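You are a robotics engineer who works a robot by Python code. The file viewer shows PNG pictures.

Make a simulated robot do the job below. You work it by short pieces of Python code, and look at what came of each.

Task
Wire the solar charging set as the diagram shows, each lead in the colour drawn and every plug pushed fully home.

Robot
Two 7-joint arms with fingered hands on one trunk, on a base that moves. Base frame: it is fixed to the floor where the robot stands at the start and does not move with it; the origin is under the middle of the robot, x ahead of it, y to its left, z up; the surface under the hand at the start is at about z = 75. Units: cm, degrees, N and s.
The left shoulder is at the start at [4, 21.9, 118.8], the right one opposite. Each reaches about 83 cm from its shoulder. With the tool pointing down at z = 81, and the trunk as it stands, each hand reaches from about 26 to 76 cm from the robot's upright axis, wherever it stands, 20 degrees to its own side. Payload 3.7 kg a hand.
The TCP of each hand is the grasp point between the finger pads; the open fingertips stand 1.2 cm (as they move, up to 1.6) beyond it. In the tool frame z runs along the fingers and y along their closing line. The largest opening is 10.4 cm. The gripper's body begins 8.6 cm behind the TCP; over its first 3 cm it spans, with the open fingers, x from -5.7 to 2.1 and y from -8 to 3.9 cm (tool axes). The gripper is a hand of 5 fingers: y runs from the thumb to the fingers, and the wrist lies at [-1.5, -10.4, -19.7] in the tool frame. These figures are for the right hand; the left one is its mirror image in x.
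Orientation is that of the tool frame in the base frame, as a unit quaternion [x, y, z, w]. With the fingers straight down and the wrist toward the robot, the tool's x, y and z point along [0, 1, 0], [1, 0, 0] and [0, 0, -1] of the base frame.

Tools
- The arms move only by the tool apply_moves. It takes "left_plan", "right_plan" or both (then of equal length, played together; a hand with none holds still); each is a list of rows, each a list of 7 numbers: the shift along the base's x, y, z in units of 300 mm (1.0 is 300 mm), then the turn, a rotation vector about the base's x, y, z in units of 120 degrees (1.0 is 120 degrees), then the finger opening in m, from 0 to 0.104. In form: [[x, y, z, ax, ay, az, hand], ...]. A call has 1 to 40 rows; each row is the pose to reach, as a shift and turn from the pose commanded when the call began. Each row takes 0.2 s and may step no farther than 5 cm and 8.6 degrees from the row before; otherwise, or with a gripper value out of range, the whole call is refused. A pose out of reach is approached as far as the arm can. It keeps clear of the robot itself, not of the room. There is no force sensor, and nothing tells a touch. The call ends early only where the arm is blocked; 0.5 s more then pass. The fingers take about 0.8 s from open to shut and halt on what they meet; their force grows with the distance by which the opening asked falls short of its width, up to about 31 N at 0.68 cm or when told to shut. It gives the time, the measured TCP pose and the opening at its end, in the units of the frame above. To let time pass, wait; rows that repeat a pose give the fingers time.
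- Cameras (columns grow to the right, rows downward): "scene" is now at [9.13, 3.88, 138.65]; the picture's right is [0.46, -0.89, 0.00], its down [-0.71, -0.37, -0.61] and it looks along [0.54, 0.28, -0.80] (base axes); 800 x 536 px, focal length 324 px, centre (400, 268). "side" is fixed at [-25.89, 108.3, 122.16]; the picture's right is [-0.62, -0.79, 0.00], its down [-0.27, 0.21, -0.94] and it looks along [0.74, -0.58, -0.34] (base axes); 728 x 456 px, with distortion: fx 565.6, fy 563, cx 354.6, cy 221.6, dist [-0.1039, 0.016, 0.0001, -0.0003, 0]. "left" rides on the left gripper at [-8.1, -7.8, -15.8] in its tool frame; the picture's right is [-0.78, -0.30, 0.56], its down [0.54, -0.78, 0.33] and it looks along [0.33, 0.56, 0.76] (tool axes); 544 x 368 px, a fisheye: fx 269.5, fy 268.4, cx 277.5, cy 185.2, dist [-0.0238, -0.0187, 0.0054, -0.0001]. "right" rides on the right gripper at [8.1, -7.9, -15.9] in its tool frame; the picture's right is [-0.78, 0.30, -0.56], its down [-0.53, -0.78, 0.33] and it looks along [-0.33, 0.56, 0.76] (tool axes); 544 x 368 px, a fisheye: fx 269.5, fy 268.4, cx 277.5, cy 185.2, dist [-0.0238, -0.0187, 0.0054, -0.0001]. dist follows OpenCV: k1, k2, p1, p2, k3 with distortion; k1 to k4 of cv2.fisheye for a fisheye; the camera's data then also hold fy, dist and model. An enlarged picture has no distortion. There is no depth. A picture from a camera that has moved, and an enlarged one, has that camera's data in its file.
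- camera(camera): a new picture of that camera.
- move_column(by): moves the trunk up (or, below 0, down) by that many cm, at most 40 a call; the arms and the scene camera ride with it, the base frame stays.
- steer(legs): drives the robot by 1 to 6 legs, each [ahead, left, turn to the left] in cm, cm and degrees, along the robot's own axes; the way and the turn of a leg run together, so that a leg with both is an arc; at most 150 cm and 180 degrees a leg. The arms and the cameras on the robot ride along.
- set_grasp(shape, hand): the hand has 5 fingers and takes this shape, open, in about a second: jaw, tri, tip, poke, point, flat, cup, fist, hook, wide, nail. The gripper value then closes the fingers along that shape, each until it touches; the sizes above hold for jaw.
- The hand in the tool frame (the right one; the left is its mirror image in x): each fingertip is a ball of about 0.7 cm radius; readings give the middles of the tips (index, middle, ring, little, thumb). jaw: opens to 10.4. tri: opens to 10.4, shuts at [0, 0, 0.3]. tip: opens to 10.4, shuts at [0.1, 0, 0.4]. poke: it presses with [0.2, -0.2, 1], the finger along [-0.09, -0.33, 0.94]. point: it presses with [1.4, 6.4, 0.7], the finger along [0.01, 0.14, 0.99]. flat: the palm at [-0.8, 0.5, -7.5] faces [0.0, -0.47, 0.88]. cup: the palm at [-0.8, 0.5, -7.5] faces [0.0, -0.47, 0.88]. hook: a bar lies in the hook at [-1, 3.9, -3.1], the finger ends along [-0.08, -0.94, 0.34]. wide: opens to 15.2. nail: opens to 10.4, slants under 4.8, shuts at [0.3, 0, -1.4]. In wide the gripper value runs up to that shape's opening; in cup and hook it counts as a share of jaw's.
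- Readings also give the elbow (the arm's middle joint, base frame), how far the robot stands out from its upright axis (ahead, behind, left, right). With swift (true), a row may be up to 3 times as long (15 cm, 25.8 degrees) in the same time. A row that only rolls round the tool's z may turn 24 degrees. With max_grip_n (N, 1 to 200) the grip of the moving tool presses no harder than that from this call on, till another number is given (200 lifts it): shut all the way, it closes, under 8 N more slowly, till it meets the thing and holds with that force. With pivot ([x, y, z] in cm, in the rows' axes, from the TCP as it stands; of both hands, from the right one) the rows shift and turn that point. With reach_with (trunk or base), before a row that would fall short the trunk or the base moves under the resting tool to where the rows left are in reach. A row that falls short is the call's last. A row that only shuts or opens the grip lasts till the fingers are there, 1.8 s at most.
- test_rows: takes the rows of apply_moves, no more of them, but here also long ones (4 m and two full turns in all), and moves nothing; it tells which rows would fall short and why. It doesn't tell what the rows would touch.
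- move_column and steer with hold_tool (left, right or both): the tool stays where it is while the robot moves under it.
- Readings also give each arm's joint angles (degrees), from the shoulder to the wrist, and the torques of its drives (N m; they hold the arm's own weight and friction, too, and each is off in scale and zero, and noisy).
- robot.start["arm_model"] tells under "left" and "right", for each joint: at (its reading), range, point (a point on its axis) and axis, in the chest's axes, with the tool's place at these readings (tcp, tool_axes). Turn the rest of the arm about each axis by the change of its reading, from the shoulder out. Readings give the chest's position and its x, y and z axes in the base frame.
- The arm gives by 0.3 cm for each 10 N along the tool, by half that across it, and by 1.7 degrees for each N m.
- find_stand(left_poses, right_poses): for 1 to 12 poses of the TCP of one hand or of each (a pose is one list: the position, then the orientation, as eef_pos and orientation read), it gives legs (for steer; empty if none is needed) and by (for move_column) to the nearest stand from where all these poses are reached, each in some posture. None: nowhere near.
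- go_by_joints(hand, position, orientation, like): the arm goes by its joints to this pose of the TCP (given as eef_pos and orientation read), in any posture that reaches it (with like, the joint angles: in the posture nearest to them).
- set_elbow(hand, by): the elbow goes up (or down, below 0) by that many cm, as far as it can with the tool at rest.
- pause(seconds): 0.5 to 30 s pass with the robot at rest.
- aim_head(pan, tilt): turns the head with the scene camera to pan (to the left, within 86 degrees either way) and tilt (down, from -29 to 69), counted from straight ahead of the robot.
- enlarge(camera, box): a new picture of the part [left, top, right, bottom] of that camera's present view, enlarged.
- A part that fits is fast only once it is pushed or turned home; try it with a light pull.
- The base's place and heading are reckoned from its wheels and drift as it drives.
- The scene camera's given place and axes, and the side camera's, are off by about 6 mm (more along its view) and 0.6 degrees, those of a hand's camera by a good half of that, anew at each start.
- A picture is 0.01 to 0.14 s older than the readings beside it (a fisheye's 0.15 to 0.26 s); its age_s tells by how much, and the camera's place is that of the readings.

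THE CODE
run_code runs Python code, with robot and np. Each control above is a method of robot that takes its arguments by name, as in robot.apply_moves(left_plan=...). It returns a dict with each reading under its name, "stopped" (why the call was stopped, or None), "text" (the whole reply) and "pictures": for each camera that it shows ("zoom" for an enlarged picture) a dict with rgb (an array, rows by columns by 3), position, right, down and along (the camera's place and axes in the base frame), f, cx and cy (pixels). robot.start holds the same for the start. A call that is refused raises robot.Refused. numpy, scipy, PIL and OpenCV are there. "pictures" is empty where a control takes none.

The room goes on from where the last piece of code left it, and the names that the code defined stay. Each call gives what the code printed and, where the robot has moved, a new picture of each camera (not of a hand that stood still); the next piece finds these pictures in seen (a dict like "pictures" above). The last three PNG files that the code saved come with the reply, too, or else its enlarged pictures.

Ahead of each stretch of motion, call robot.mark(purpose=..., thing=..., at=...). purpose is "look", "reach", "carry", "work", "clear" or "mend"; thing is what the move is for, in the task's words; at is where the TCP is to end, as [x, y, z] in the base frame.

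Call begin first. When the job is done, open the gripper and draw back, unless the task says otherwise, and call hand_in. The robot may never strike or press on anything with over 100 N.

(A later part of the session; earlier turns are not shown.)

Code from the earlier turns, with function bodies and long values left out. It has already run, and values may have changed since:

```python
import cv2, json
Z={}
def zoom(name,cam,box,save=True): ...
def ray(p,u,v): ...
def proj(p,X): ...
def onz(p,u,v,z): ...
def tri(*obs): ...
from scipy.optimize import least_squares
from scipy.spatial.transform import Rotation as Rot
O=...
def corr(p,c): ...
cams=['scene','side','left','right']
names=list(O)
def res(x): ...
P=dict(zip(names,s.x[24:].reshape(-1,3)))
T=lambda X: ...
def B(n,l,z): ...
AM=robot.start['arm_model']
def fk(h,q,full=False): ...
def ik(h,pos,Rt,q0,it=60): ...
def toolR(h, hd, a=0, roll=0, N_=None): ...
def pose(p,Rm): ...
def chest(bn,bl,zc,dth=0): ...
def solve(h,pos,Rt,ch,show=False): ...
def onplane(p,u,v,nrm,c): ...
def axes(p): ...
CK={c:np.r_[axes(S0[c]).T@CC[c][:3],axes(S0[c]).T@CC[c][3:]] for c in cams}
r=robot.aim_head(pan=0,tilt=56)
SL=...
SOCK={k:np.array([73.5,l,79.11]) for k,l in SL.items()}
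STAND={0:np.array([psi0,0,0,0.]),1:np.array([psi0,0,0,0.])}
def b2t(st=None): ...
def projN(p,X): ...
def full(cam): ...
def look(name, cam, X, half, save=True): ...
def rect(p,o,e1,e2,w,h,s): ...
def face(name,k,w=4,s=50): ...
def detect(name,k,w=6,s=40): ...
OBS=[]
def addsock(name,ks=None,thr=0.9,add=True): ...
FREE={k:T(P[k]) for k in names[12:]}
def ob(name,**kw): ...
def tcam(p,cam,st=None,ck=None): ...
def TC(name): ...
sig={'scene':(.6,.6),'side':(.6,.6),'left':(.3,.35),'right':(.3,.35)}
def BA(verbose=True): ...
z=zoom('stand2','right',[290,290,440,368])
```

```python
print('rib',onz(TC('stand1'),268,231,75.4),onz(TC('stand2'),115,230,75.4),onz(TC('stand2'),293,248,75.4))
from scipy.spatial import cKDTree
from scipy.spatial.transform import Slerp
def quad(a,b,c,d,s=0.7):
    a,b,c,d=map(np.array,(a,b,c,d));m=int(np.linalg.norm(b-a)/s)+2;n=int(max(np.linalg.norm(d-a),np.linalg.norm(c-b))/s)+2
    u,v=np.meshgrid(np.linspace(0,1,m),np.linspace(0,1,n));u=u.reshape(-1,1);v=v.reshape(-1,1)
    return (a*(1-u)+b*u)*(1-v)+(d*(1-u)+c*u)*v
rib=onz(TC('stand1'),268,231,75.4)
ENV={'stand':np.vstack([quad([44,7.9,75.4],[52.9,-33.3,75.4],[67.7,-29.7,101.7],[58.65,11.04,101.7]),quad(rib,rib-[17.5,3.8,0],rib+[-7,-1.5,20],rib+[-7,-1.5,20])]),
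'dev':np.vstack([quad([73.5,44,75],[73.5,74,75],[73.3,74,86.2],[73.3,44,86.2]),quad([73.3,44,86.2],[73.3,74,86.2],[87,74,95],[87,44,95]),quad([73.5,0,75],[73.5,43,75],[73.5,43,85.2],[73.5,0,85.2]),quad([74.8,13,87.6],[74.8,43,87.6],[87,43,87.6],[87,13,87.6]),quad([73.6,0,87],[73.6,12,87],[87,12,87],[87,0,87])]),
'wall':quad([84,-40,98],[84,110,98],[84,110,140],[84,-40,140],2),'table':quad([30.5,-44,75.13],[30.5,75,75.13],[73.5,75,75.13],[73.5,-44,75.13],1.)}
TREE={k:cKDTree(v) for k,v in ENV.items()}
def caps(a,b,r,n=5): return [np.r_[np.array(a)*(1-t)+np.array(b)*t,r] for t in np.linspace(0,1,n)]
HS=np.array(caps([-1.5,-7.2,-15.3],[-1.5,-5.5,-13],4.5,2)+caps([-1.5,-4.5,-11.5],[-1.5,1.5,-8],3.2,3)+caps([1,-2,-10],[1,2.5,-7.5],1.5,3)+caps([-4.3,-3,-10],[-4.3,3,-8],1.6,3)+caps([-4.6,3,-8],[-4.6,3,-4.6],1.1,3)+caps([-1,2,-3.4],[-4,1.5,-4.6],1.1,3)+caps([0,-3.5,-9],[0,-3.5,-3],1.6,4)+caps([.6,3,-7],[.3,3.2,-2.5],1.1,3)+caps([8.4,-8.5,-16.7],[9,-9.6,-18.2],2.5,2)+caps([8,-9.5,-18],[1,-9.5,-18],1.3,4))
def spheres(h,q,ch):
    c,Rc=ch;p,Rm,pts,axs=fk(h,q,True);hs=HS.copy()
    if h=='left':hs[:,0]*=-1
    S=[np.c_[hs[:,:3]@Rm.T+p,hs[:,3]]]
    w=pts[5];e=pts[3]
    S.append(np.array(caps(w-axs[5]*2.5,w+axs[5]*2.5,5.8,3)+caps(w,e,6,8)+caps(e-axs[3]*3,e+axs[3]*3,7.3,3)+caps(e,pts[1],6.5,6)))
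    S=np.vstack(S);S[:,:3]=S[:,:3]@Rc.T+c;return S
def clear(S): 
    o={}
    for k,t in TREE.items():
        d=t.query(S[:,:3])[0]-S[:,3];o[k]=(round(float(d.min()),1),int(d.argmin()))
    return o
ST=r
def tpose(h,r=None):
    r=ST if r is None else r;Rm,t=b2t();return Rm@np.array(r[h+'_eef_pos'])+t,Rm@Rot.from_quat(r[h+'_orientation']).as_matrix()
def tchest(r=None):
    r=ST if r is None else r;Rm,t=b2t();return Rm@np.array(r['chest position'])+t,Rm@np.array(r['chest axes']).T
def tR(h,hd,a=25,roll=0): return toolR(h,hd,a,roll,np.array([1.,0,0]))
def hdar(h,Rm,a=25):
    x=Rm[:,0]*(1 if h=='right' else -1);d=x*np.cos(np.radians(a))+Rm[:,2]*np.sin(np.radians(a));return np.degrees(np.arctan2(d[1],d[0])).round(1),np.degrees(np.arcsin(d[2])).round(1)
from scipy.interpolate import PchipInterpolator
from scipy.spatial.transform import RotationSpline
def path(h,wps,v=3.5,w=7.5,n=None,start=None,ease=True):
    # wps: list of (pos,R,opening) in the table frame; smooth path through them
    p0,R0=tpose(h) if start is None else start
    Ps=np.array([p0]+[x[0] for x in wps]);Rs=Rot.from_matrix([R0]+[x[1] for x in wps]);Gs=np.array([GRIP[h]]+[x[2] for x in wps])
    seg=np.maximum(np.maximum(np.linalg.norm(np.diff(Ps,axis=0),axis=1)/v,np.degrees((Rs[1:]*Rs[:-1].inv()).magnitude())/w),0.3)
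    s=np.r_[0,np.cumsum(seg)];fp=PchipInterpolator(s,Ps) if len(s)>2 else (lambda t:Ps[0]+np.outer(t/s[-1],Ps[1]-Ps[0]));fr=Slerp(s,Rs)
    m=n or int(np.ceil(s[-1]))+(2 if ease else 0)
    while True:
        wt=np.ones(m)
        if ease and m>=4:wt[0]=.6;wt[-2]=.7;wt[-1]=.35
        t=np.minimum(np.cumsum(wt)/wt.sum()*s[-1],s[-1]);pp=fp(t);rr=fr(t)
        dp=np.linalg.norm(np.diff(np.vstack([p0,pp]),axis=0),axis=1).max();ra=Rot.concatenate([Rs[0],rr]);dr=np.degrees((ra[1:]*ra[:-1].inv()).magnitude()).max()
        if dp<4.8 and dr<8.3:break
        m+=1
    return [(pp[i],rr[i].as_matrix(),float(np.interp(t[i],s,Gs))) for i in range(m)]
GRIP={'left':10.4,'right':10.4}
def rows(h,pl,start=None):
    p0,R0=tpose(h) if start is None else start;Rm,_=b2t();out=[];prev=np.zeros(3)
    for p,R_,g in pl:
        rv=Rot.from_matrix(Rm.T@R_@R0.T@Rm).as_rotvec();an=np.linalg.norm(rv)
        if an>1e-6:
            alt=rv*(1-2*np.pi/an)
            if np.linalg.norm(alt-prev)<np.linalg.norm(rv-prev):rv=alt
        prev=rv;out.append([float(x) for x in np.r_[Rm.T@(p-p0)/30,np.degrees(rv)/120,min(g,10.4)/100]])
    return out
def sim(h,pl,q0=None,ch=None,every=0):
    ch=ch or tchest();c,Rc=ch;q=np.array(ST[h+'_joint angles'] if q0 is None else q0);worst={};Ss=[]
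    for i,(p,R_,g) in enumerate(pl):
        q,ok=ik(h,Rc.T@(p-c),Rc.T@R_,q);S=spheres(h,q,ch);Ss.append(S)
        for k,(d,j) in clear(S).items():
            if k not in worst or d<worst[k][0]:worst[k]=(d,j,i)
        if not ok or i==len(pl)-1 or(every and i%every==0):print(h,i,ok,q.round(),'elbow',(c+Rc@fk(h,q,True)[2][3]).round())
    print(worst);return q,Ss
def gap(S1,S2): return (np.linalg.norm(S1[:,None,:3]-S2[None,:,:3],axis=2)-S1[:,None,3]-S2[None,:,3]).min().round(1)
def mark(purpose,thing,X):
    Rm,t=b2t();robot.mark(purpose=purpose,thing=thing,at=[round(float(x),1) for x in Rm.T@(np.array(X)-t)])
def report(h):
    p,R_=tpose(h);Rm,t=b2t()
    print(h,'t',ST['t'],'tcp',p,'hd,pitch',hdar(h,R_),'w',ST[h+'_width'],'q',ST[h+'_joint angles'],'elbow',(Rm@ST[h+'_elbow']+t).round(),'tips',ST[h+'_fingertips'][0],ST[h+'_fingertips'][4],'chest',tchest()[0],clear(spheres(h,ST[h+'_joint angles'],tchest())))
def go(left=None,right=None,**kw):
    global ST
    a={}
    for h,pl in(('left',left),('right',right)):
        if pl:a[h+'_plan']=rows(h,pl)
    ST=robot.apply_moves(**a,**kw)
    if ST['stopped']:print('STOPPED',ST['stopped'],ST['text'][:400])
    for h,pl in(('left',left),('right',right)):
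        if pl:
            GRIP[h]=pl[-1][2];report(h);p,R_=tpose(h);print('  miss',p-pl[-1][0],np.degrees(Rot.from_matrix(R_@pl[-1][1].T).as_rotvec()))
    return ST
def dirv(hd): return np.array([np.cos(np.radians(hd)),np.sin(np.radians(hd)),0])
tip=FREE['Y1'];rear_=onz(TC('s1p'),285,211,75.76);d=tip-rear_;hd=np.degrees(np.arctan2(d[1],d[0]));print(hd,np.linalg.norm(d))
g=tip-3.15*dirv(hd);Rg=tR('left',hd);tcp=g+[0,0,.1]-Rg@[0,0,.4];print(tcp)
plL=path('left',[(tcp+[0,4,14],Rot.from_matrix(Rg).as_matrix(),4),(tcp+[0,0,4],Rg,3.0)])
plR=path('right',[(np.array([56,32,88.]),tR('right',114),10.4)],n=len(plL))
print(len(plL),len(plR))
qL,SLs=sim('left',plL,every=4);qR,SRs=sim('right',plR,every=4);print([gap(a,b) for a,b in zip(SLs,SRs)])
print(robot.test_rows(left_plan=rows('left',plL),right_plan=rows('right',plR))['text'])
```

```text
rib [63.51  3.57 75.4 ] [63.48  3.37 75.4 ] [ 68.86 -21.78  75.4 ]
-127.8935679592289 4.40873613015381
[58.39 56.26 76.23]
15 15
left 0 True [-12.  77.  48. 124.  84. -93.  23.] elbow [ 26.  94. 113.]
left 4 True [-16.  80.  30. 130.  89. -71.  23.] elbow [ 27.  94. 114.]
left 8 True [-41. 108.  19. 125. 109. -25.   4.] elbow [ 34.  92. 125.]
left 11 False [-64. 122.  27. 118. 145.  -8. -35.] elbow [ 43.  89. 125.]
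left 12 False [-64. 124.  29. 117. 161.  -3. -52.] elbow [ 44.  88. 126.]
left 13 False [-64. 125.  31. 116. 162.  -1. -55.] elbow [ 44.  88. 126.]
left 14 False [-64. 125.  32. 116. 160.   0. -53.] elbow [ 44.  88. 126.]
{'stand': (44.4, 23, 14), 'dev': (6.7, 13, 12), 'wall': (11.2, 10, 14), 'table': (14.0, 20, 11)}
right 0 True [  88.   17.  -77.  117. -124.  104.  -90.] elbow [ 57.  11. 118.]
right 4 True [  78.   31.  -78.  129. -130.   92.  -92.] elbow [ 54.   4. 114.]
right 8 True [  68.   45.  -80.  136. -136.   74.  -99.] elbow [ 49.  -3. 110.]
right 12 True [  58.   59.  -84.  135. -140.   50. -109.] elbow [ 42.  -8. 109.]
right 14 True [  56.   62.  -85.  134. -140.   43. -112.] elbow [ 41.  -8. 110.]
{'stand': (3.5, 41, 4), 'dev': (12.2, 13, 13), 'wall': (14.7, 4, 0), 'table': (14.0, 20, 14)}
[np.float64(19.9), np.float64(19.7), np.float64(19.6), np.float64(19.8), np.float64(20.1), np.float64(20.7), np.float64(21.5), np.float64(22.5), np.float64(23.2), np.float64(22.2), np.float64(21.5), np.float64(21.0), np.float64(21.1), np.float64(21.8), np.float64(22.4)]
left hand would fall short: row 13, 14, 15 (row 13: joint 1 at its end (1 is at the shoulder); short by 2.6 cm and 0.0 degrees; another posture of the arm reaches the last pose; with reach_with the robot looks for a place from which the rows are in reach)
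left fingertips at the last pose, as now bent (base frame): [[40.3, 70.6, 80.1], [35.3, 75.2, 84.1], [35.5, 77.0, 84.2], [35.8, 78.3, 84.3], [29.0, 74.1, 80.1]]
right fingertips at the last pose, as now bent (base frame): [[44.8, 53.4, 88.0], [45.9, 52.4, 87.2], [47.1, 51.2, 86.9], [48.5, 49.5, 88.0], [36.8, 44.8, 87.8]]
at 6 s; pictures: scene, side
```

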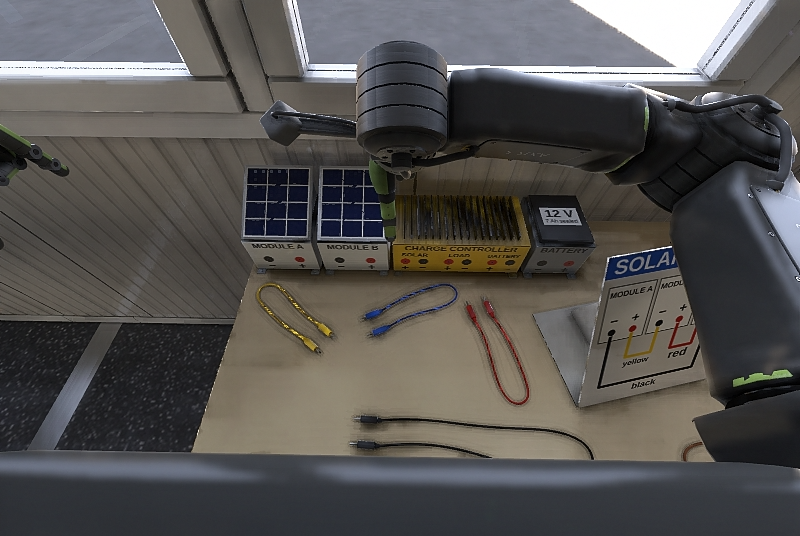

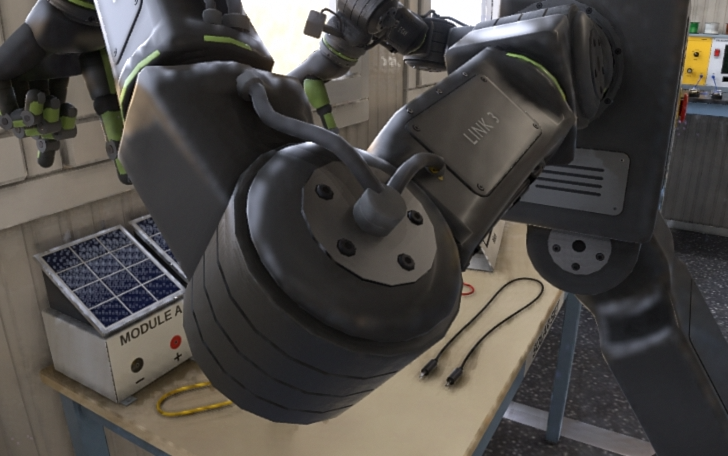

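```python
def swivel(h,pos,Rt,q0,ch,steps=40,ds=6):
    c,Rc=ch;p_=Rc.T@(pos-c);R_=Rc.T@Rt;lo,hi=np.array(AM[h]['range']).T
    q0,ok=ik(h,p_,R_,q0)
    if not ok:return []
    out=[q0]
    for sg in(1,-1):
        q=q0.copy();prev=None;lst=[]
        for i in range(steps):
            p,Rm,pts,axs=fk(h,q,True);J=np.r_[np.cross(axs,p-pts).T/30,axs.T];nv=np.linalg.svd(J)[2][-1]
            if prev is None:nv=nv*np.sign(nv[2])*sg
            elif nv@prev<0:nv=-nv
            prev=nv;qn=q+nv*ds
            if (qn<lo+3).any() or (qn>hi-3).any():break
            q,ok=ik(h,p_,R_,qn)
            if not ok:break
            lst.append(q)
        out=out+lst if sg==1 else lst[::-1]+out
    return out
def showsw(h,pos,Rt,q0,ch=None,k=3):
    ch=ch or tchest();c,Rc=ch
    for q in swivel(h,pos,Rt,q0,ch)[::k]:
        cl=clear(spheres(h,q,ch));print('  ',q.round(),(c+Rc@fk(h,q,True)[2][3]).round(),cl['stand'],cl['dev'],cl['table'])
print(tchest()[0])
for a,ro in[(25,-25),(15,-30)]:
    print('T+',a,ro);showsw('right',np.array([69.3,2.9,79.1]),tR('right',0,a,ro),[15,15,-21,88,-46,-95,105])
print('T+ high');showsw('right',np.array([69.3,2.9,79.1]),tR('right',0,15,-30),[68,31,-89,82,-140,100,-32])
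print('Y1');showsw('left',tcp,Rg,[-1,35,-16,109,60,-64,-12])
print('B-');showsw('left',np.array([71.5,54.3,79.1]),tR('left',0,25,0),[17,-13,-19,88,-48,-101,106])
print('B- high');showsw('left',np.array([71.5,54.3,79.1]),tR('left',0,25,0),[70,10,90,70,130,-100,20])
```

```text
[ 22.59  40.65 118.91]
T+ 25 -25
   [  66.   42. -114.   96.   21. -107.  168.] [ 49.  -1. 108.] (-4.6, 36) (3.9, 20) (3.4, 20)
   [  58.   44. -102.   96.   13. -109.  161.] [ 47.  -2. 106.] (-4.4, 36) (3.9, 20) (3.4, 20)
   [  49.   44.  -90.   96.    5. -110.  154.] [ 45.  -2. 103.] (-4.1, 36) (3.9, 20) (3.4, 20)
   [  41.   44.  -79.   96.   -3. -111.  147.] [ 43.  -2. 101.] (-3.8, 36) (3.9, 20) (3.4, 20)
   [  33.   42.  -67.   96.  -11. -110.  140.] [41. -1. 98.] (-3.5, 36) (3.9, 20) (3.4, 20)
   [  25.   39.  -55.   96.  -19. -108.  133.] [39.  0. 96.] (-2.9, 36) (3.9, 20) (3.4, 20)
   [  18.   34.  -44.   96.  -27. -105.  126.] [36.  2. 94.] (-2.2, 36) (3.9, 20) (3.4, 20)
   [  13.   28.  -34.   96.  -36. -101.  118.] [34.  5. 92.] (-1.1, 36) (3.9, 20) (3.4, 20)
   [  8.  21. -24.  96. -44. -95. 111.] [33.  8. 90.] (0.3, 10) (3.9, 20) (3.4, 20)
   [  5.  12. -14.  96. -52. -88. 105.] [31. 12. 88.] (0.3, 10) (3.9, 20) (3.4, 20)
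   [  4.   3.  -5.  96. -60. -80. 100.] [31. 17. 87.] (0.3, 10) (3.9, 20) (3.4, 20)
   [  4.  -6.   4.  96. -67. -71.  95.] [30. 22. 88.] (0.3, 10) (3.9, 20) (3.4, 20)
   [  5. -15.  13.  96. -74. -61.  91.] [31. 26. 89.] (0.3, 10) (3.9, 20) (3.4, 20)
T+ 15 -30
   [  22.   28.  -43.   89.  -31. -111.  115.] [39.  5. 93.] (-1.7, 37) (1.0, 24) (3.1, 20)
   [  17.   22.  -33.   89.  -40. -106.  109.] [37.  8. 91.] (-0.4, 37) (1.0, 24) (3.1, 20)
   [  13.   15.  -23.   89.  -50. -100.  103.] [35. 11. 89.] (1.3, 36) (1.0, 24) (3.1, 20)
   [ 11.   7. -13.  89. -59. -93.  97.] [34. 15. 88.] (1.7, 10) (1.0, 24) (3.1, 20)
   [  9.  -1.  -4.  89. -68. -85.  93.] [34. 19. 88.] (1.7, 10) (1.0, 24) (3.1, 20)
   [  9. -10.   6.  89. -76. -76.  90.] [34. 24. 88.] (1.7, 10) (1.0, 24) (3.1, 20)
   [ 11. -18.  16.  89. -84. -67.  89.] [34. 28. 90.] (1.7, 10) (1.0, 24) (3.1, 20)
T+ high
Y1
   [  84.   54. -136.  106.  161.   -2.  -59.] [ 46.  87. 115.] (46.5, 23) (6.6, 10) (2.2, 13)
   [  83.   54. -135.  106.  148.   -2.  -46.] [ 46.  87. 115.] (46.5, 23) (6.6, 10) (2.2, 13)
   [  82.   55. -134.  106.  135.   -3.  -34.] [ 46.  87. 115.] (46.5, 23) (6.6, 10) (2.2, 13)
   [  81.   55. -132.  106.  122.   -4.  -22.] [ 45.  88. 115.] (46.5, 23) (6.6, 10) (2.2, 13)
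   [  78.   56. -128.  106.  109.   -6.  -10.] [ 45.  88. 114.] (46.5, 23) (6.6, 10) (2.2, 13)
   [  72.   59. -119.  106.   98.  -10.   -3.] [ 43.  89. 112.] (46.5, 23) (6.6, 10) (2.2, 13)
   [  63.   61. -107.  106.   92.  -15.   -0.] [ 41.  89. 111.] (46.5, 23) (6.6, 10) (2.2, 13)
   [ 52.  62. -94. 106.  89. -21.   0.] [ 40.  89. 109.] (46.5, 23) (6.6, 10) (2.2, 13)
   [ 42.  61. -80. 106.  86. -26.  -1.] [ 38.  89. 107.] (46.5, 23) (6.6, 10) (2.2, 13)
   [ 32.  60. -67. 106.  83. -32.  -2.] [ 36.  89. 104.] (46.5, 23) (6.6, 10) (2.2, 13)
   [ 22.  57. -54. 106.  80. -38.  -4.] [ 34.  88. 102.] (46.5, 23) (6.6, 10) (2.2, 13)
   [ 13.  52. -41. 106.  77. -45.  -6.] [32. 87. 99.] (46.5, 23) (6.6, 10) (2.2, 13)
   [  6.  46. -29. 106.  73. -53.  -9.] [31. 84. 97.] (46.5, 23) (6.6, 10) (2.2, 13)
   [  1.  38. -19. 106.  68. -62. -13.] [29. 81. 94.] (46.5, 23) (6.6, 10) (2.2, 13)
   [ -1.  29.  -9. 106.  63. -72. -17.] [28. 77. 91.] (46.5, 23) (6.6, 10) (2.2, 13)
   [ -2.  19.  -0. 106.  57. -81. -23.] [27. 72. 89.] (46.5, 23) (6.6, 10) (2.2, 13)
   [ -2.   9.   8. 106.  50. -89. -29.] [27. 67. 88.] (46.5, 23) (6.6, 10) (2.2, 13)
   [  0.  -1.  16. 106.  43. -97. -36.] [29. 62. 87.] (46.5, 23) (6.6, 10) (2.2, 13)
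   [   4.  -10.   24.  106.   35. -103.  -44.] [30. 58. 88.] (42.3, 43) (6.6, 10) (2.2, 13)
   [   8.  -17.   32.  106.   26. -108.  -53.] [32. 54. 89.] (38.2, 43) (6.6, 10) (2.2, 13)
B-
   [  25.    6.  -45.   90.  -23. -112.  130.] [41. 64. 91.] (26.3, 32) (1.6, 20) (5.1, 13)
   [  20.   -0.  -36.   90.  -34. -108.  122.] [39. 61. 90.] (26.2, 32) (1.6, 20) (5.1, 13)
   [  16.   -7.  -27.   90.  -44. -102.  115.] [37. 57. 89.] (26.1, 32) (1.6, 20) (5.1, 13)
   [ 13. -15. -19.  90. -53. -95. 109.] [35. 53. 90.] (26.0, 32) (1.6, 20) (5.1, 13)
B- high
at 6 s; pictures: none, as the robot has not moved
```

```python
def iks(h,pos,Rt,like,ch=None):
    c,Rc=ch or tchest();return ik(h,Rc.T@(pos-c),Rc.T@Rt,like)
def jsim(h,q1,other=None,q0=None):
    ch=tchest();c,Rc=ch;q0=np.array(ST[h+'_joint angles'] if q0 is None else q0)
    for t in np.linspace(0,1,9):
        q=q0*(1-t)+q1*t;p,Rm,pts,_=fk(h,q,True);S=spheres(h,q,ch);cl=clear(S)
        print(round(t,2),'tcp',(c+Rc@p).round(),'el',(c+Rc@pts[3]).round(),[cl[k][0] for k in cl],gap(S,other) if other is not None else '')
qLw,ok=iks('left',tcp+[0,0,9],Rg,[0,30,-5,110,60,-75,-15]);print(qLw,ok)
SRnow=spheres('right',ST['right_joint angles'],tchest());jsim('left',qLw,SRnow)
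for w in([56,30,90.],[52,30,92.]):
    qRw,ok=iks('right',np.array(w),tR('right',114),[10,25,-35,115,5,-70,45]);print(qRw,ok)
    jsim('right',qRw,spheres('left',qLw,tchest()))
# chain for the left arm
GRIP['left']=1.2
pl=path('left',[(tcp,Rg,3),(tcp+[0,0,5],Rg,1),(np.array([64,60,84.]),tR('left',-64),1),(np.array([68.5,63.3,80]),tR('left',0),1)],start=(tcp+[0,0,9],Rg));GRIP['left']=10.4
_=sim('left',pl,qLw,every=4)
```

```text
[  3.41  30.08  -4.51 117.98  64.96 -83.68  -5.12] True
0.0 tcp [ 58.  83. 112.] el [ 26.  94. 113.] [56.5, 30.7, 21.7, 32.7] 20.2
0.12 tcp [ 58.  83. 108.] el [ 26.  93. 110.] [56.5, 26.6, 20.9, 29.3] 20.3
0.25 tcp [ 58.  81. 103.] el [ 26.  92. 107.] [56.5, 22.4, 20.1, 25.7] 20.3
0.38 tcp [59. 79. 99.] el [ 27.  90. 103.] [56.5, 18.1, 19.3, 22.2] 20.0
0.5 tcp [59. 76. 95.] el [ 27.  88. 101.] [56.5, 14.4, 18.6, 18.7] 19.6
0.62 tcp [59. 72. 91.] el [27. 86. 98.] [56.5, 11.4, 17.9, 15.4] 19.1
0.75 tcp [59. 67. 89.] el [28. 84. 95.] [55.4, 9.1, 17.7, 12.3] 18.2
0.88 tcp [59. 62. 87.] el [29. 81. 93.] [50.3, 8.0, 18.0, 9.6] 17.2
1.0 tcp [58. 56. 85.] el [30. 78. 92.] [44.6, 7.6, 18.6, 7.7] 16.3
[  8.42  43.68 -22.77 135.91  51.8  -71.5   34.47] True
0.0 tcp [ 65.  42. 106.] el [ 58.  12. 119.] [7.2, 20.3, 14.4, 32.0] 16.3
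0.12 tcp [ 55.  49. 105.] el [ 57.  10. 114.] [2.3, 22.0, 19.9, 28.0] 10.3
0.25 tcp [ 48.  53. 112.] el [ 55.   8. 109.] [-0.6, 20.1, 19.7, 24.0] 6.5
0.38 tcp [ 49.  52. 123.] el [ 52.   6. 105.] [-0.1, 19.7, 16.1, 19.9] 12.5
0.5 tcp [ 58.  47. 127.] el [ 49.   4. 101.] [1.5, 21.1, 17.5, 16.5] 18.3
0.62 tcp [ 68.  41. 123.] el [45.  2. 99.] [3.8, 22.1, 15.8, 14.0] 23.3
0.75 tcp [ 72.  36. 112.] el [40.  1. 97.] [4.8, 21.6, 13.3, 12.3] 25.0
0.88 tcp [67. 33. 99.] el [36. -1. 96.] [5.4, 14.4, 12.9, 11.4] 23.2
1.0 tcp [56. 30. 90.] el [32. -3. 96.] [3.6, 13.0, 20.9, 11.5] 22.7
[  3.58  45.88 -19.17 142.    51.15 -74.36  39.06] False
0.0 tcp [ 65.  42. 106.] el [ 58.  12. 119.] [7.2, 20.3, 14.4, 32.0] 16.3
0.12 tcp [ 54.  49. 105.] el [ 57.  10. 114.] [2.1, 22.1, 20.0, 28.0] 10.3
0.25 tcp [ 47.  53. 113.] el [ 54.   8. 109.] [-0.7, 20.0, 20.1, 23.5] 6.8
0.38 tcp [ 49.  52. 123.] el [ 51.   6. 104.] [0.1, 19.9, 16.9, 19.3] 13.2
0.5 tcp [ 57.  46. 128.] el [ 48.   4. 101.] [2.1, 21.7, 19.0, 15.9] 19.1
0.62 tcp [ 66.  40. 123.] el [43.  2. 98.] [4.9, 23.6, 17.2, 13.4] 23.9
0.75 tcp [ 70.  35. 112.] el [39. -0. 97.] [6.3, 22.3, 15.0, 12.0] 25.7
0.88 tcp [65. 32. 99.] el [34. -2. 96.] [6.8, 16.6, 15.4, 11.5] 23.7
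1.0 tcp [53. 29. 91.] el [30. -4. 97.] [6.1, 16.0, 23.8, 12.1] 24.2
left 0 True [  1.  29.  -6. 113.  63. -79. -11.] elbow [29. 77. 91.]
left 4 True [ -0.  28.  -5. 114.  62. -79.  -9.] elbow [28. 77. 91.]
left 8 True [ -7.  22.   0. 125.  41. -75.  16.] elbow [25. 74. 90.]
left 12 True [ -7.  10.   0. 129.  14. -78.  36.] elbow [24. 68. 88.]
left 16 True [ -5.  -4.  -3. 127. -18. -79.  53.] elbow [25. 60. 87.]
left 20 True [ -1. -17.  -3. 115. -46. -80.  76.] elbow [28. 53. 89.]
left 23 True [  4. -21.  -1. 105. -57. -82.  90.] elbow [31. 51. 90.]
{'stand': (34.5, 32, 23), 'dev': (4.5, 20, 23), 'wall': (12.5, 24, 23), 'table': (2.3, 13, 2)}
at 6 s; pictures: none, as the robot has not moved
```

```python
GRIP['left']=1.2
pl=path('left',[(tcp,Rg,3),(tcp+[0,0,5],Rg,1),(np.array([64,60,84.]),tR('left',-64),1),(np.array([68.5,63.3,80]),tR('left',0),1)],start=(tcp+[0,0,9],Rg));GRIP['left']=10.4
for like in([22,57,-50,115,80,-45,0],[10,48,-30,115,75,-60,0]):
    qq,ok=iks('left',tcp+[0,0,9],Rg,like);print(qq,ok);_=sim('left',pl,qq,every=8)
plR=path('right',[(np.array([54,31,92.]),tR('right',114),4)])
qR,SRs=sim('right',plR,every=3);print(len(plR),robot.test_rows(right_plan=rows('right',plR))['text'])
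tu=FREE['U1'];Ru=tR('right',114)
qU,ok=iks('right',tu-3.15*dirv(114)+[0,0,10],Ru,[21,25,-45,110,21,-59,38]);print(qU,ok);jsim('right',qU,None,qR)
```

```text
[ 25.    62.49 -46.07 117.99  80.3  -47.21   7.17] True
left 0 True [ 22.  60. -48. 113.  79. -44.   3.] elbow [ 34.  89. 104.]
left 8 True [ 11.  61. -39. 125.  41. -45.  54.] elbow [ 31.  90. 103.]
left 16 True [  7.  35. -32. 127.  -3. -88.  97.] elbow [31. 80. 93.]
left 23 True [  14.   14.  -32.  106.  -26. -109.  119.] elbow [36. 69. 89.]
{'stand': (34.7, 32, 23), 'dev': (4.5, 20, 23), 'wall': (12.5, 24, 23), 'table': (2.3, 13, 2)}
[ 11.29  52.21 -25.77 117.98  75.28 -60.47   3.62] True
left 0 True [  9.  50. -28. 113.  74. -57.  -1.] elbow [31. 86. 98.]
left 8 True [ -2.  48. -19. 125.  44. -56.  38.] elbow [27. 85. 97.]
left 16 True [ -1.  19. -18. 127. -10. -86.  79.] elbow [28. 72. 89.]
left 23 True [   8.    1.  -19.  106.  -40. -100.  105.] elbow [33. 62. 88.]
{'stand': (34.5, 32, 23), 'dev': (4.5, 20, 23), 'wall': (12.5, 24, 23), 'table': (2.3, 13, 2)}
right 0 True [  87.   19.  -76.  120. -124.  103.  -90.] elbow [ 57.  10. 118.]
right 3 True [  73.   42.  -76.  137. -130.   83.  -96.] elbow [ 51.  -1. 112.]
right 6 True [  58.   64.  -79.  142. -134.   52. -110.] elbow [ 40.  -9. 111.]
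right 7 True [  57.   66.  -80.  141. -134.   48. -113.] elbow [ 39. -10. 111.]
{'stand': (4.1, 41, 2), 'dev': (15.7, 13, 6), 'wall': (15.2, 10, 0), 'table': (18.0, 20, 7)}
8 every row is in reach
right fingertips at the last pose, as now bent (base frame): [[43.3, 51.8, 92.0], [44.4, 50.8, 91.2], [45.6, 49.5, 90.9], [46.9, 47.9, 92.0], [35.3, 43.2, 91.8]]
[ 25.35  17.04 -47.12 113.64  30.14 -72.3   41.87] True
0.0 tcp [54. 31. 92.] el [ 39. -10. 111.] [7.4, 15.8, 22.7, 18.0] 
0.12 tcp [51. 40. 98.] el [ 41.  -8. 109.] [6.5, 18.9, 25.3, 19.0] 
0.25 tcp [ 52.  44. 107.] el [ 42.  -6. 106.] [5.8, 21.8, 23.3, 21.2] 
0.38 tcp [ 58.  45. 113.] el [ 43.  -4. 104.] [4.9, 21.4, 18.8, 18.5] 
0.5 tcp [ 66.  42. 114.] el [ 44.  -1. 101.] [4.0, 15.5, 17.9, 16.0] 
0.62 tcp [ 73.  40. 109.] el [43.  1. 98.] [3.3, 15.9, 12.4, 13.5] 
0.75 tcp [ 74.  40. 100.] el [43.  4. 96.] [3.2, 10.8, 10.5, 11.3] 
0.88 tcp [70. 42. 91.] el [42.  7. 94.] [3.2, 6.7, 10.0, 9.4] 
1.0 tcp [62. 46. 86.] el [41. 11. 92.] [2.6, 5.7, 16.2, 7.8]
at 6 s; pictures: scene, side
```

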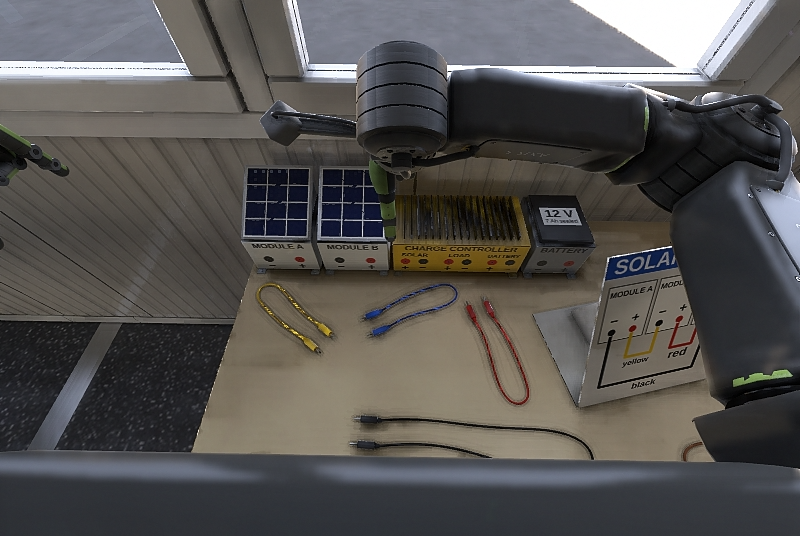

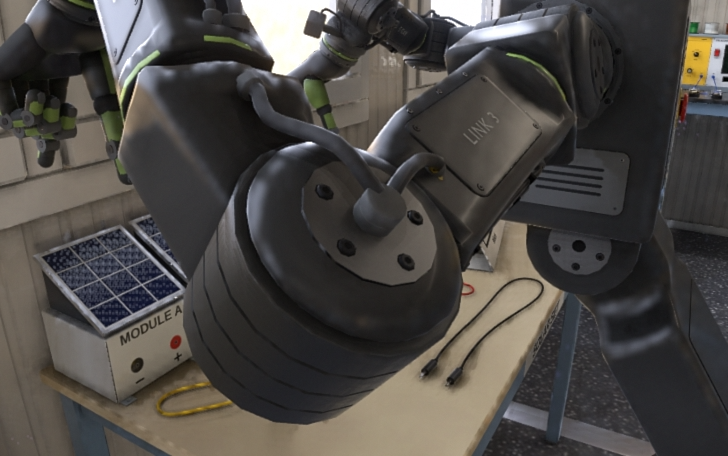

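```python
def joints(h,pos,Rt,like):
    global ST
    Rm,t=b2t();ps=pose(Rm.T@(pos-t),Rm.T@Rt)
    ST=robot.go_by_joints(hand=h,position=ps[:3],orientation=ps[3:],like=[float(x) for x in like])
    if ST['stopped']:print('STOPPED',ST['stopped'])
    report(h)
mark('clear','room for the yellow lead',[56,32,91])
ST=robot.set_grasp(shape='tip',hand='right')
go(right=path('right',[(np.array([56,32,91.]),tR('right',114),3.5)],v=2.5))
mark('reach','yellow lead plug',tcp)
joints('left',tcp+[0,0,10],Rg,[11,52,-26,118,75,-60,4])
go(left=path('left',[(tcp+[0,0,7],Rg,4.5),(tcp+[0,0,3.5],Rg,2.8)],v=1.5))
look('a1','left',g+[0,0,1.5],5);look('a2','scene',g+[0,0,2],8);look('a3','right',g+[0,0,2],7)
```

```text
right t 9.7 tcp [56.15 32.14 91.04] hd,pitch (np.float64(114.0), np.float64(-0.3)) w 3.47 q [61.4, 62.4, -85.1, 136.8, -134.8, 46.1, -111.8] elbow [ 41.  -9. 112.] tips [0.0, 2.4, 0.34] [0.02, -2.57, 0.33] chest [ 22.58  40.6  119.08] {'stand': (6.3, 30), 'dev': (13.6, 13), 'wall': (20.7, 10), 'table': (17.1, 20)}
  miss [0.15 0.14 0.04] [-0.28 -0.16  0.05]
left t 12.9 tcp [58.44 56.19 86.18] hd,pitch (np.float64(-127.6), np.float64(0.0)) w 10.41 q [12.5, 53.0, -25.6, 119.3, 75.7, -61.5, 5.7] elbow [ 33.  87. 100.] tips [0.06, 5.82, 0.16] [0.01, -5.99, 0.16] chest [ 22.46  40.41 118.89] {'stand': (44.2, 23), 'dev': (8.2, 13), 'wall': (18.3, 10), 'table': (12.4, 13)}
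left t 14.8 tcp [58.39 56.41 79.78] hd,pitch (np.float64(-128.1), np.float64(-0.1)) w 2.63 q [8.3, 49.5, -28.8, 111.6, 73.6, -55.2, -3.3] elbow [31. 86. 98.] tips [-0.21, 1.39, 0.18] [-0.08, -1.49, 0.2] chest [ 22.46  40.4  118.89] {'stand': (45.5, 23), 'dev': (6.6, 10), 'wall': (21.0, 30), 'table': (6.0, 20)}
  miss [0.   0.15 0.05] [ 0.02 -0.19 -0.17]
at 15 s; pictures: scene, right, left, side, a1.png, a2.png, a3.png
```

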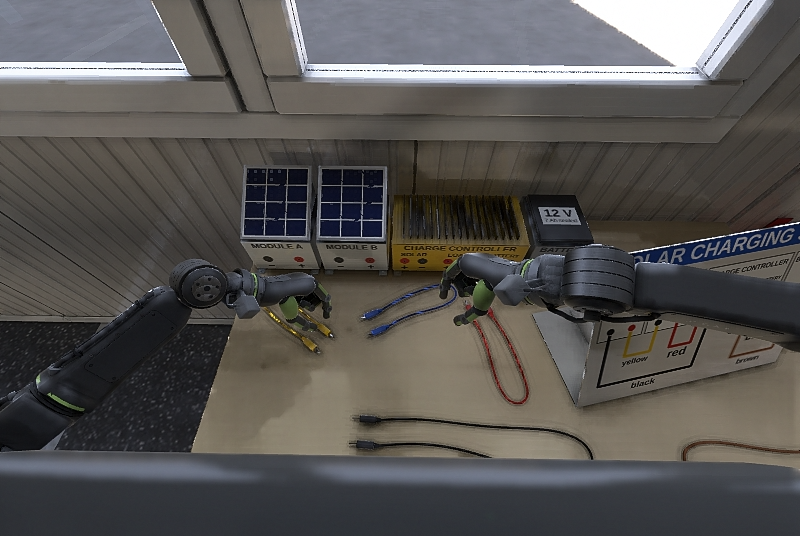

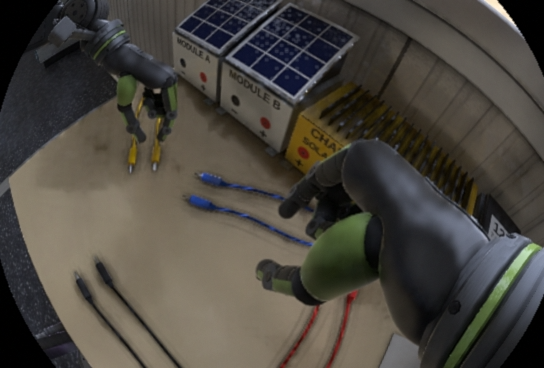

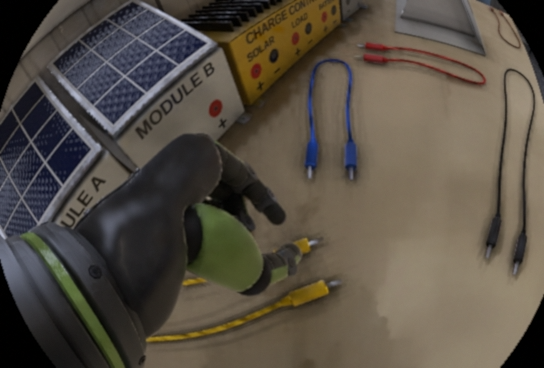

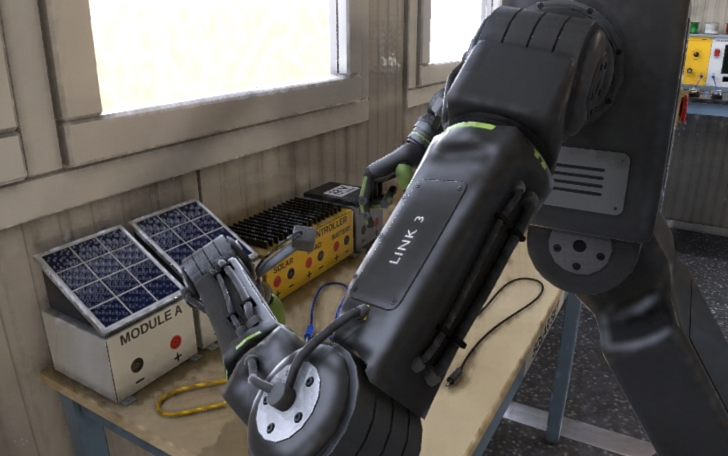

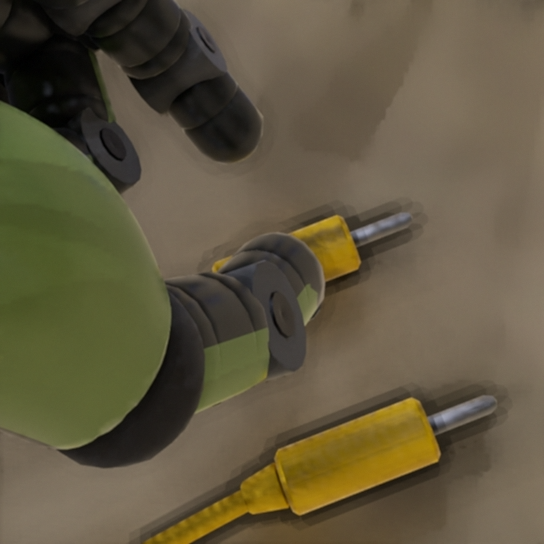

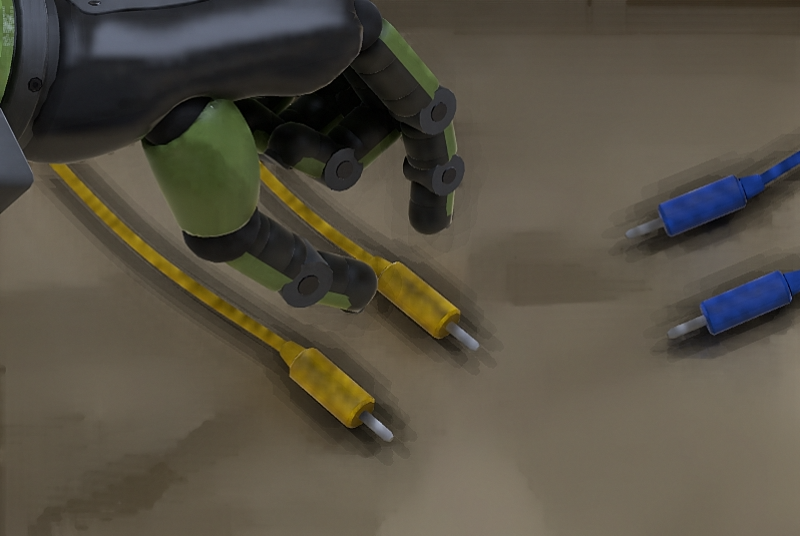

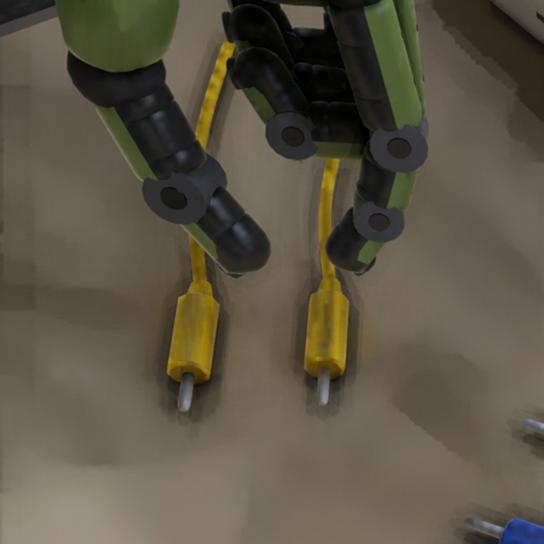

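```python
print(ST['text'])
ob('a1',Y1=(411,216.5),Y2=(496,401.5));ob('a2',Y1=(478,347),Y2=(392,439),U1=(626,234.5),U2=(669,335));ob('a3',Y1=(323.5,404),Y2=(184.5,411))
look('a4','left',[73.5,42,79],12,False);look('a5','right',[73.5,58,79],14,False);look('a6','left',[59,47,75.7],5);look('a7','left',[40,47,75.7],5)
addsock('a4');addsock('a5')
BA()
p,R_=tpose('left')
for nm,o in{'thumb':[('a1',283,272),('a2',350,284),('a3',243,247)],'index':[('a1',226,124),('a2',430,211),('a3',350,247)]}.items():
    X,e=tri(*[(TC(z),u,v) for z,u,v in o]);print(nm,X,e,R_.T@(X-p))
```

```text
t: 14.8
left_eef_pos: [34.84, 72.66, 79.68]
left_orientation: [0.788, 0.576, -0.173, 0.128]
left_width: 2.63
left_shape: tip
left_fingertips: [[-0.21, 1.39, 0.18], [0.92, -0.43, -4.74], [2.48, -0.69, -5.6], [3.57, -0.79, -6.3], [-0.08, -1.49, 0.2]]
left_joint angles: [8.3, 49.5, -28.8, 111.6, 73.6, -55.2, -3.3]
left_joint torques: [9.0, 8.41, 4.65, 4.66, 0.37, 1.15, -0.04]
left_elbow: [-1.15, 90.72, 98.09]
right_eef_pos: [41.1, 49.01, 90.96]
right_orientation: [0.377, 0.901, 0.083, -0.197]
right_width: 3.46
right_shape: tip
right_fingertips: [[0.0, 2.4, 0.34], [-0.98, -0.36, -4.69], [-2.43, -0.7, -5.49], [-3.74, -0.84, -6.17], [0.02, -2.57, 0.33]]
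right_joint angles: [61.8, 62.6, -84.9, 137.2, -134.1, 46.4, -111.8]
right_joint torques: [10.7, 3.59, 4.34, 2.84, -0.26, -0.95, -0.08]
right_elbow: [41.27, 5.72, 111.2]
left joints allow a turn about the tool's z of: [170.0, -90.0]
trunk travel left (down, up): [-42.5, 4.6]
robot x, y, heading: [6.63, 45.38, 20.6]
stands out: [43.5, 32.7, 53.4, 55.4]
chest position: [6.75, 45.12, 118.79]
chest axes: [[0.9365, 0.3507, -0.001], [-0.3507, 0.9365, -0.0001], [0.0009, 0.0005, 1.0]]
head pan, tilt: [0.0, 56.0]
a4 B+ 0.967 [0.   0.05 0.1 ] | a4 S+ 0.952 [0.   0.09 0.09] | a4 S- 0.907 [0.   0.11 0.08] | a4 L+ 0.954 [0.   0.13 0.06] | a4 L- 0.957 [0.   0.13 0.06] | a4 C+ 0.953 [0.   0.15 0.06] | a4 C- 0.959 [0.   0.13 0.05] | 
a5 A- 0.923 [ 0.   -0.05  0.29] | a5 A+ 0.958 [ 0.   -0.01  0.29] | a5 B- 0.948 [0.   0.08 0.32] | a5 B+ 0.967 [0.   0.14 0.33] | 
scene [ 0.64  0.6  -0.5   0.23 -0.51 -0.67] +- [0.12 0.19 0.07 0.1  0.07 0.05]
side [-0.07 -0.58  0.32  0.17 -0.03  0.31] +- [0.15 0.17 0.13 0.07 0.08 0.09]
left [0.09 0.16 0.02 0.32 0.09 0.01] +- [0.07 0.11 0.06 0.07 0.06 0.04]
right [-0.3  -0.07  0.44 -0.15 -0.09  0.07] +- [0.12 0.14 0.08 0.13 0.12 0.08]
{0: array([20.92,  0.01,  0.16,  0.08]), 1: array([20.36,  0.58,  0.35,  0.08])} [0.06 0.08 0.08 0.05 0.09 0.09 0.09]
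{'scA': 0.01, 'scB': 0.07, 'sdA': 0.01, 'sdr': 0.07, 'lfD': 0.03, 'lfR': 0.14, 'lfY': 0.03, 'rt0': 0.44, 's1a': 0.01, 's1b': 0.01, 's1c': 0.01, 'r1a': 0.13, 'l1a': 0.07, 'scY': 0.07, 'sdP': 0.04, 'scK': 0.04, 'sdK': 0.03, 'diag': 0.08, 'sdS': 0.06, 'diag2': 0.16, 's1p': 0.03, 'r1p': 0.09, 'l1p': 0.15, 'a1': 0.02, 'a2': 0.03, 'a3': 0.14, 'a4': 0.02, 'a5': 0.06}
rms 0.6953461485954444
thumb [56.96 56.95 79.89] [0.11, 0.18, 0.18] [-0.5  -1.6   0.08]
index [59.44 54.97 79.89] [0.08, 0.1, 0.07] [-0.53  1.57  0.11]
at 15 s; pictures: a6.png, a7.png
```

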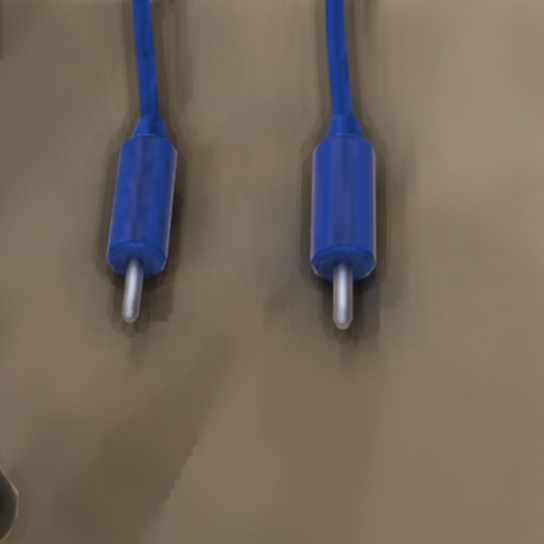

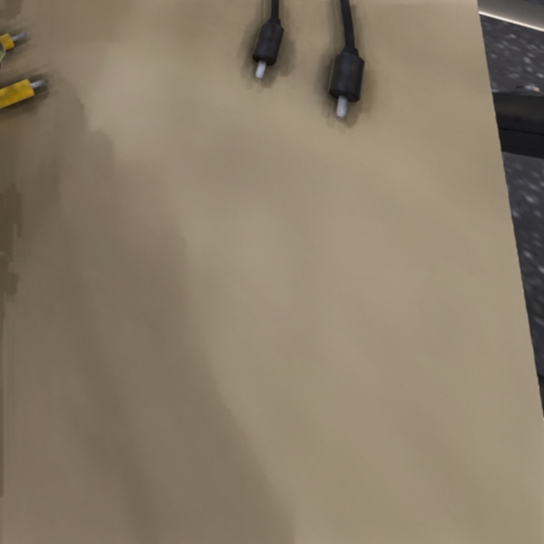

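```python
ob('a6',U1=(130,319),U2=(342.5,326));ob('a7',K1=(259,77),K2=(340,116))
r=robot.camera(camera='left');print([k for k in r.keys()]);print(r.get('left_width'),r.get('left_fingertips'))
X1=onz(TC('a1'),411,216.5,75.76);X2=onz(TC('a1'),353,238,75.76);print(X1,FREE['Y1'],X1-X2,np.degrees(np.arctan2(*(X1-X2)[1::-1])))
X1=onz(TC('a1'),496,401.5,75.76);X2=onz(TC('a1'),283,487,75.76);print(X1,FREE['Y2'],X1-X2,np.degrees(np.arctan2(*(X1-X2)[1::-1])))
g=FREE['Y1']-3.2*dirv(hd);tcp=g+[0,0,.15]-Rg@[-.25,0,.2];print(g,tcp)
go(left=path('left',[(tcp+[0,0,2.0],Rg,3.2),(tcp+[0,0,.4],Rg,3.2)],v=.8))
look('a1','left',g,4);look('a2b','scene',g,6);look('a3b','right',g,5)
```

```text
['stopped', 'text', 'taken', 'pictures']
None None
[56.41 53.58 75.76] [56.41 53.59 75.76] [-0.82 -1.04  0.  ] -128.2156041035408
[53.22 56.02 75.76] [53.21 56.03 75.75] [-2.64 -3.51  0.  ] -126.98316206391848
[58.37 56.12 75.76] [58.56 56.36 75.99]
left t 16.6 tcp [58.4  56.18 76.32] hd,pitch (np.float64(-128.1), np.float64(0.4)) w 3.21 q [6.6, 47.3, -30.2, 106.6, 73.9, -52.1, -8.6] elbow [31. 85. 97.] tips [0.04, 2.3, 0.41] [0.02, -2.47, 0.27] chest [ 22.61  40.29 118.87] {'stand': (46.2, 23), 'dev': (6.7, 10), 'wall': (21.7, 30), 'table': (2.6, 20)}
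  miss [-0.16 -0.18 -0.07] [-0.53  0.   -0.16]
at 17 s; pictures: scene, left, side, a1.png, a2b.png, a3b.png
```

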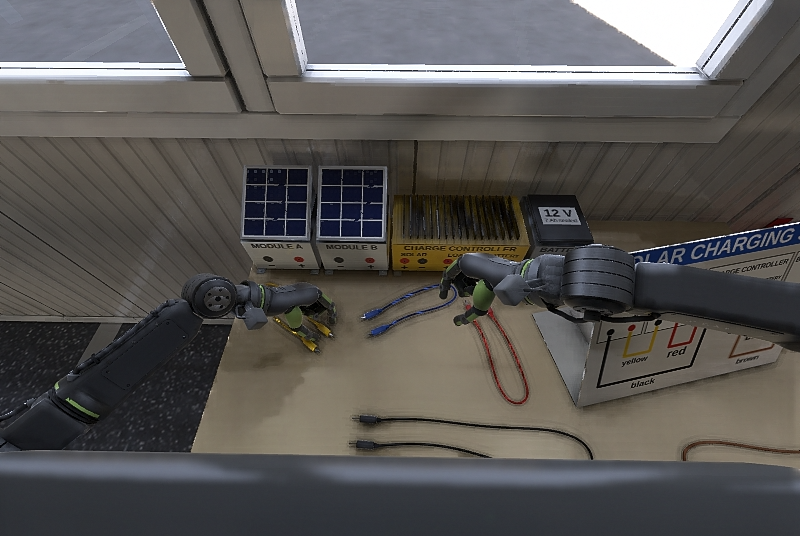

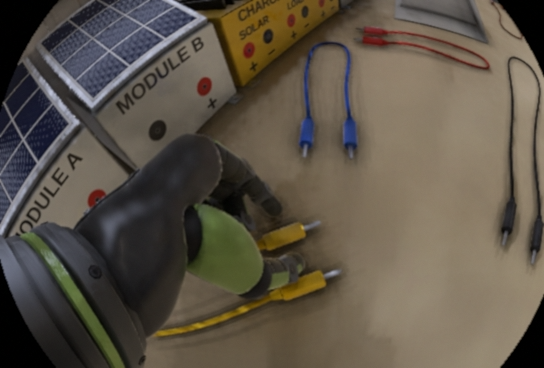

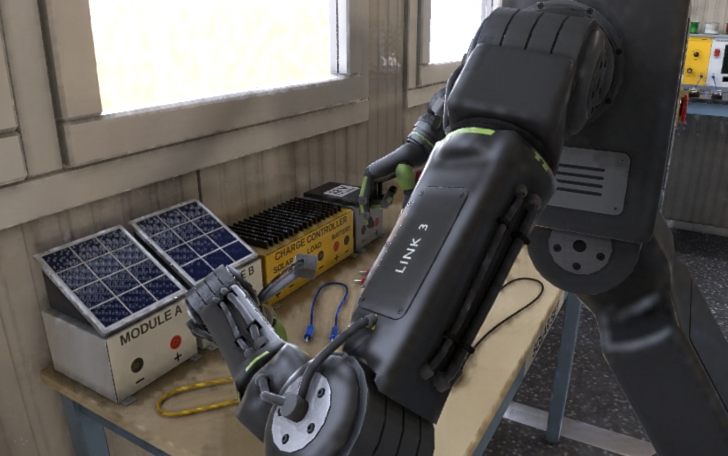

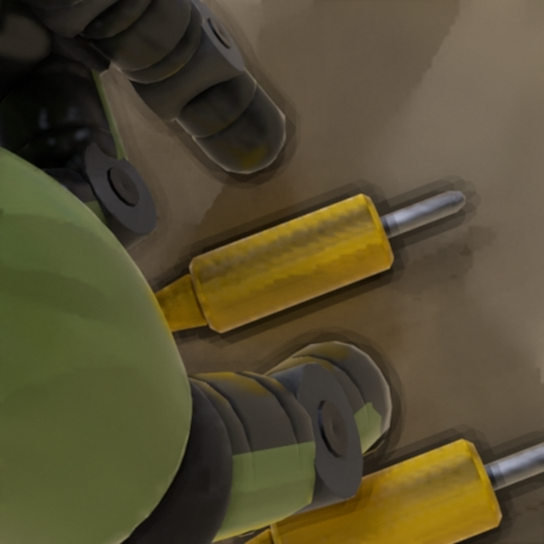

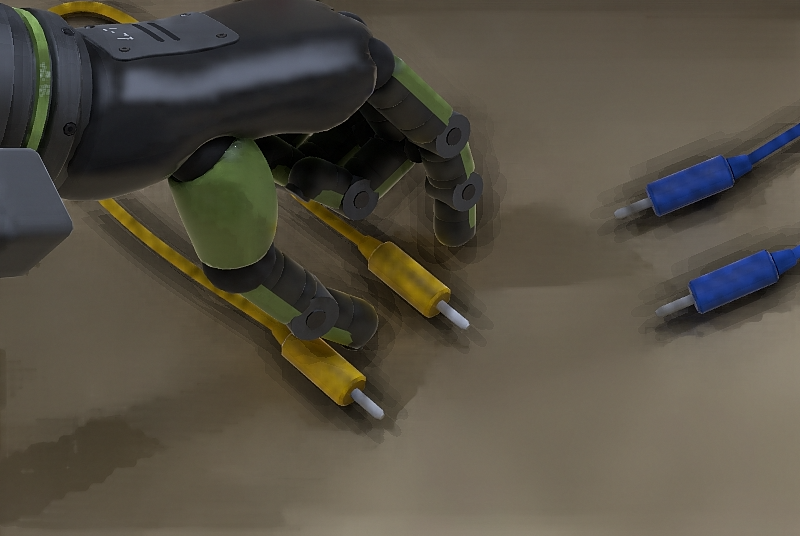

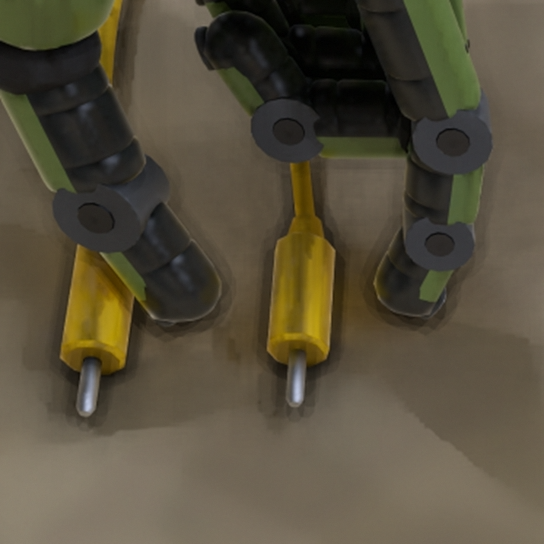

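```python
OBS[:]=[o for o in OBS if o[0]!='a1']
ob('a1',Y1=(465,199));ob('a2b',Y1=(468.5,326.5),Y2=(382.5,417),U1=(615,214.5),U2=(657,313));ob('a3b',Y1=(295.5,403),Y2=(86,413))
look('a8','left',[73.5,48,79],12,False);addsock('a8',['B-','B+','S+','S-','L+','L-'])
p,R_=tpose('left')
print('tip',tri(*[(TC(z),u,v) for z,u,v in[('a1',465,199),('a2b',468.5,326.5),('a3b',295.5,403)]]))
for nm,o in{'thumb':[('a1',337,394),('a2b',351,320),('a3b',183,285)],'index':[('a1',243,132),('a2b',454,225),('a3b',409,283)]}.items():
    X,e=tri(*[(TC(z),u,v) for z,u,v in o]);print(nm,X,e,R_.T@(X-p),'along',(FREE['Y1']-X)@dirv(hd),'lat',(X-FREE['Y1'])@dirv(hd+90))
for i in(0,4):X=p+R_@ST['left_fingertips'][i];print(X,(FREE['Y1']-X)@dirv(hd),(X-FREE['Y1'])@dirv(hd+90))
```

```text
a8 B- 0.979 [ 0.    0.11 -0.03] | a8 B+ 0.963 [ 0.    0.11 -0.04] | a8 S+ 0.941 [ 0.    0.09 -0.04] | a8 S- 0.911 [ 0.    0.09 -0.04] | a8 L+ 0.952 [ 0.    0.09 -0.04] | a8 L- 0.95 [ 0.    0.06 -0.03] | 
tip (array([56.44, 53.67, 75.67]), [0.13, 0.08, 0.14])
thumb [56.39 57.46 76.19] [0.13, 0.05, 0.13] [-0.16 -2.37  0.2 ] along 3.038168480430457 lat -2.3903987904426467
index [60.01 54.58 76.06] [0.1, 0.07, 0.11] [-0.13  2.26  0.36] along 2.9905659713000947 lat 2.2402403332198095
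[60.13 54.65 75.94] 3.121149945145366 2.2851071802454084
[56.4  57.62 76.05] 3.1762550772279976 -2.4854445241152945
at 17 s; pictures: 090_zoom.png
```

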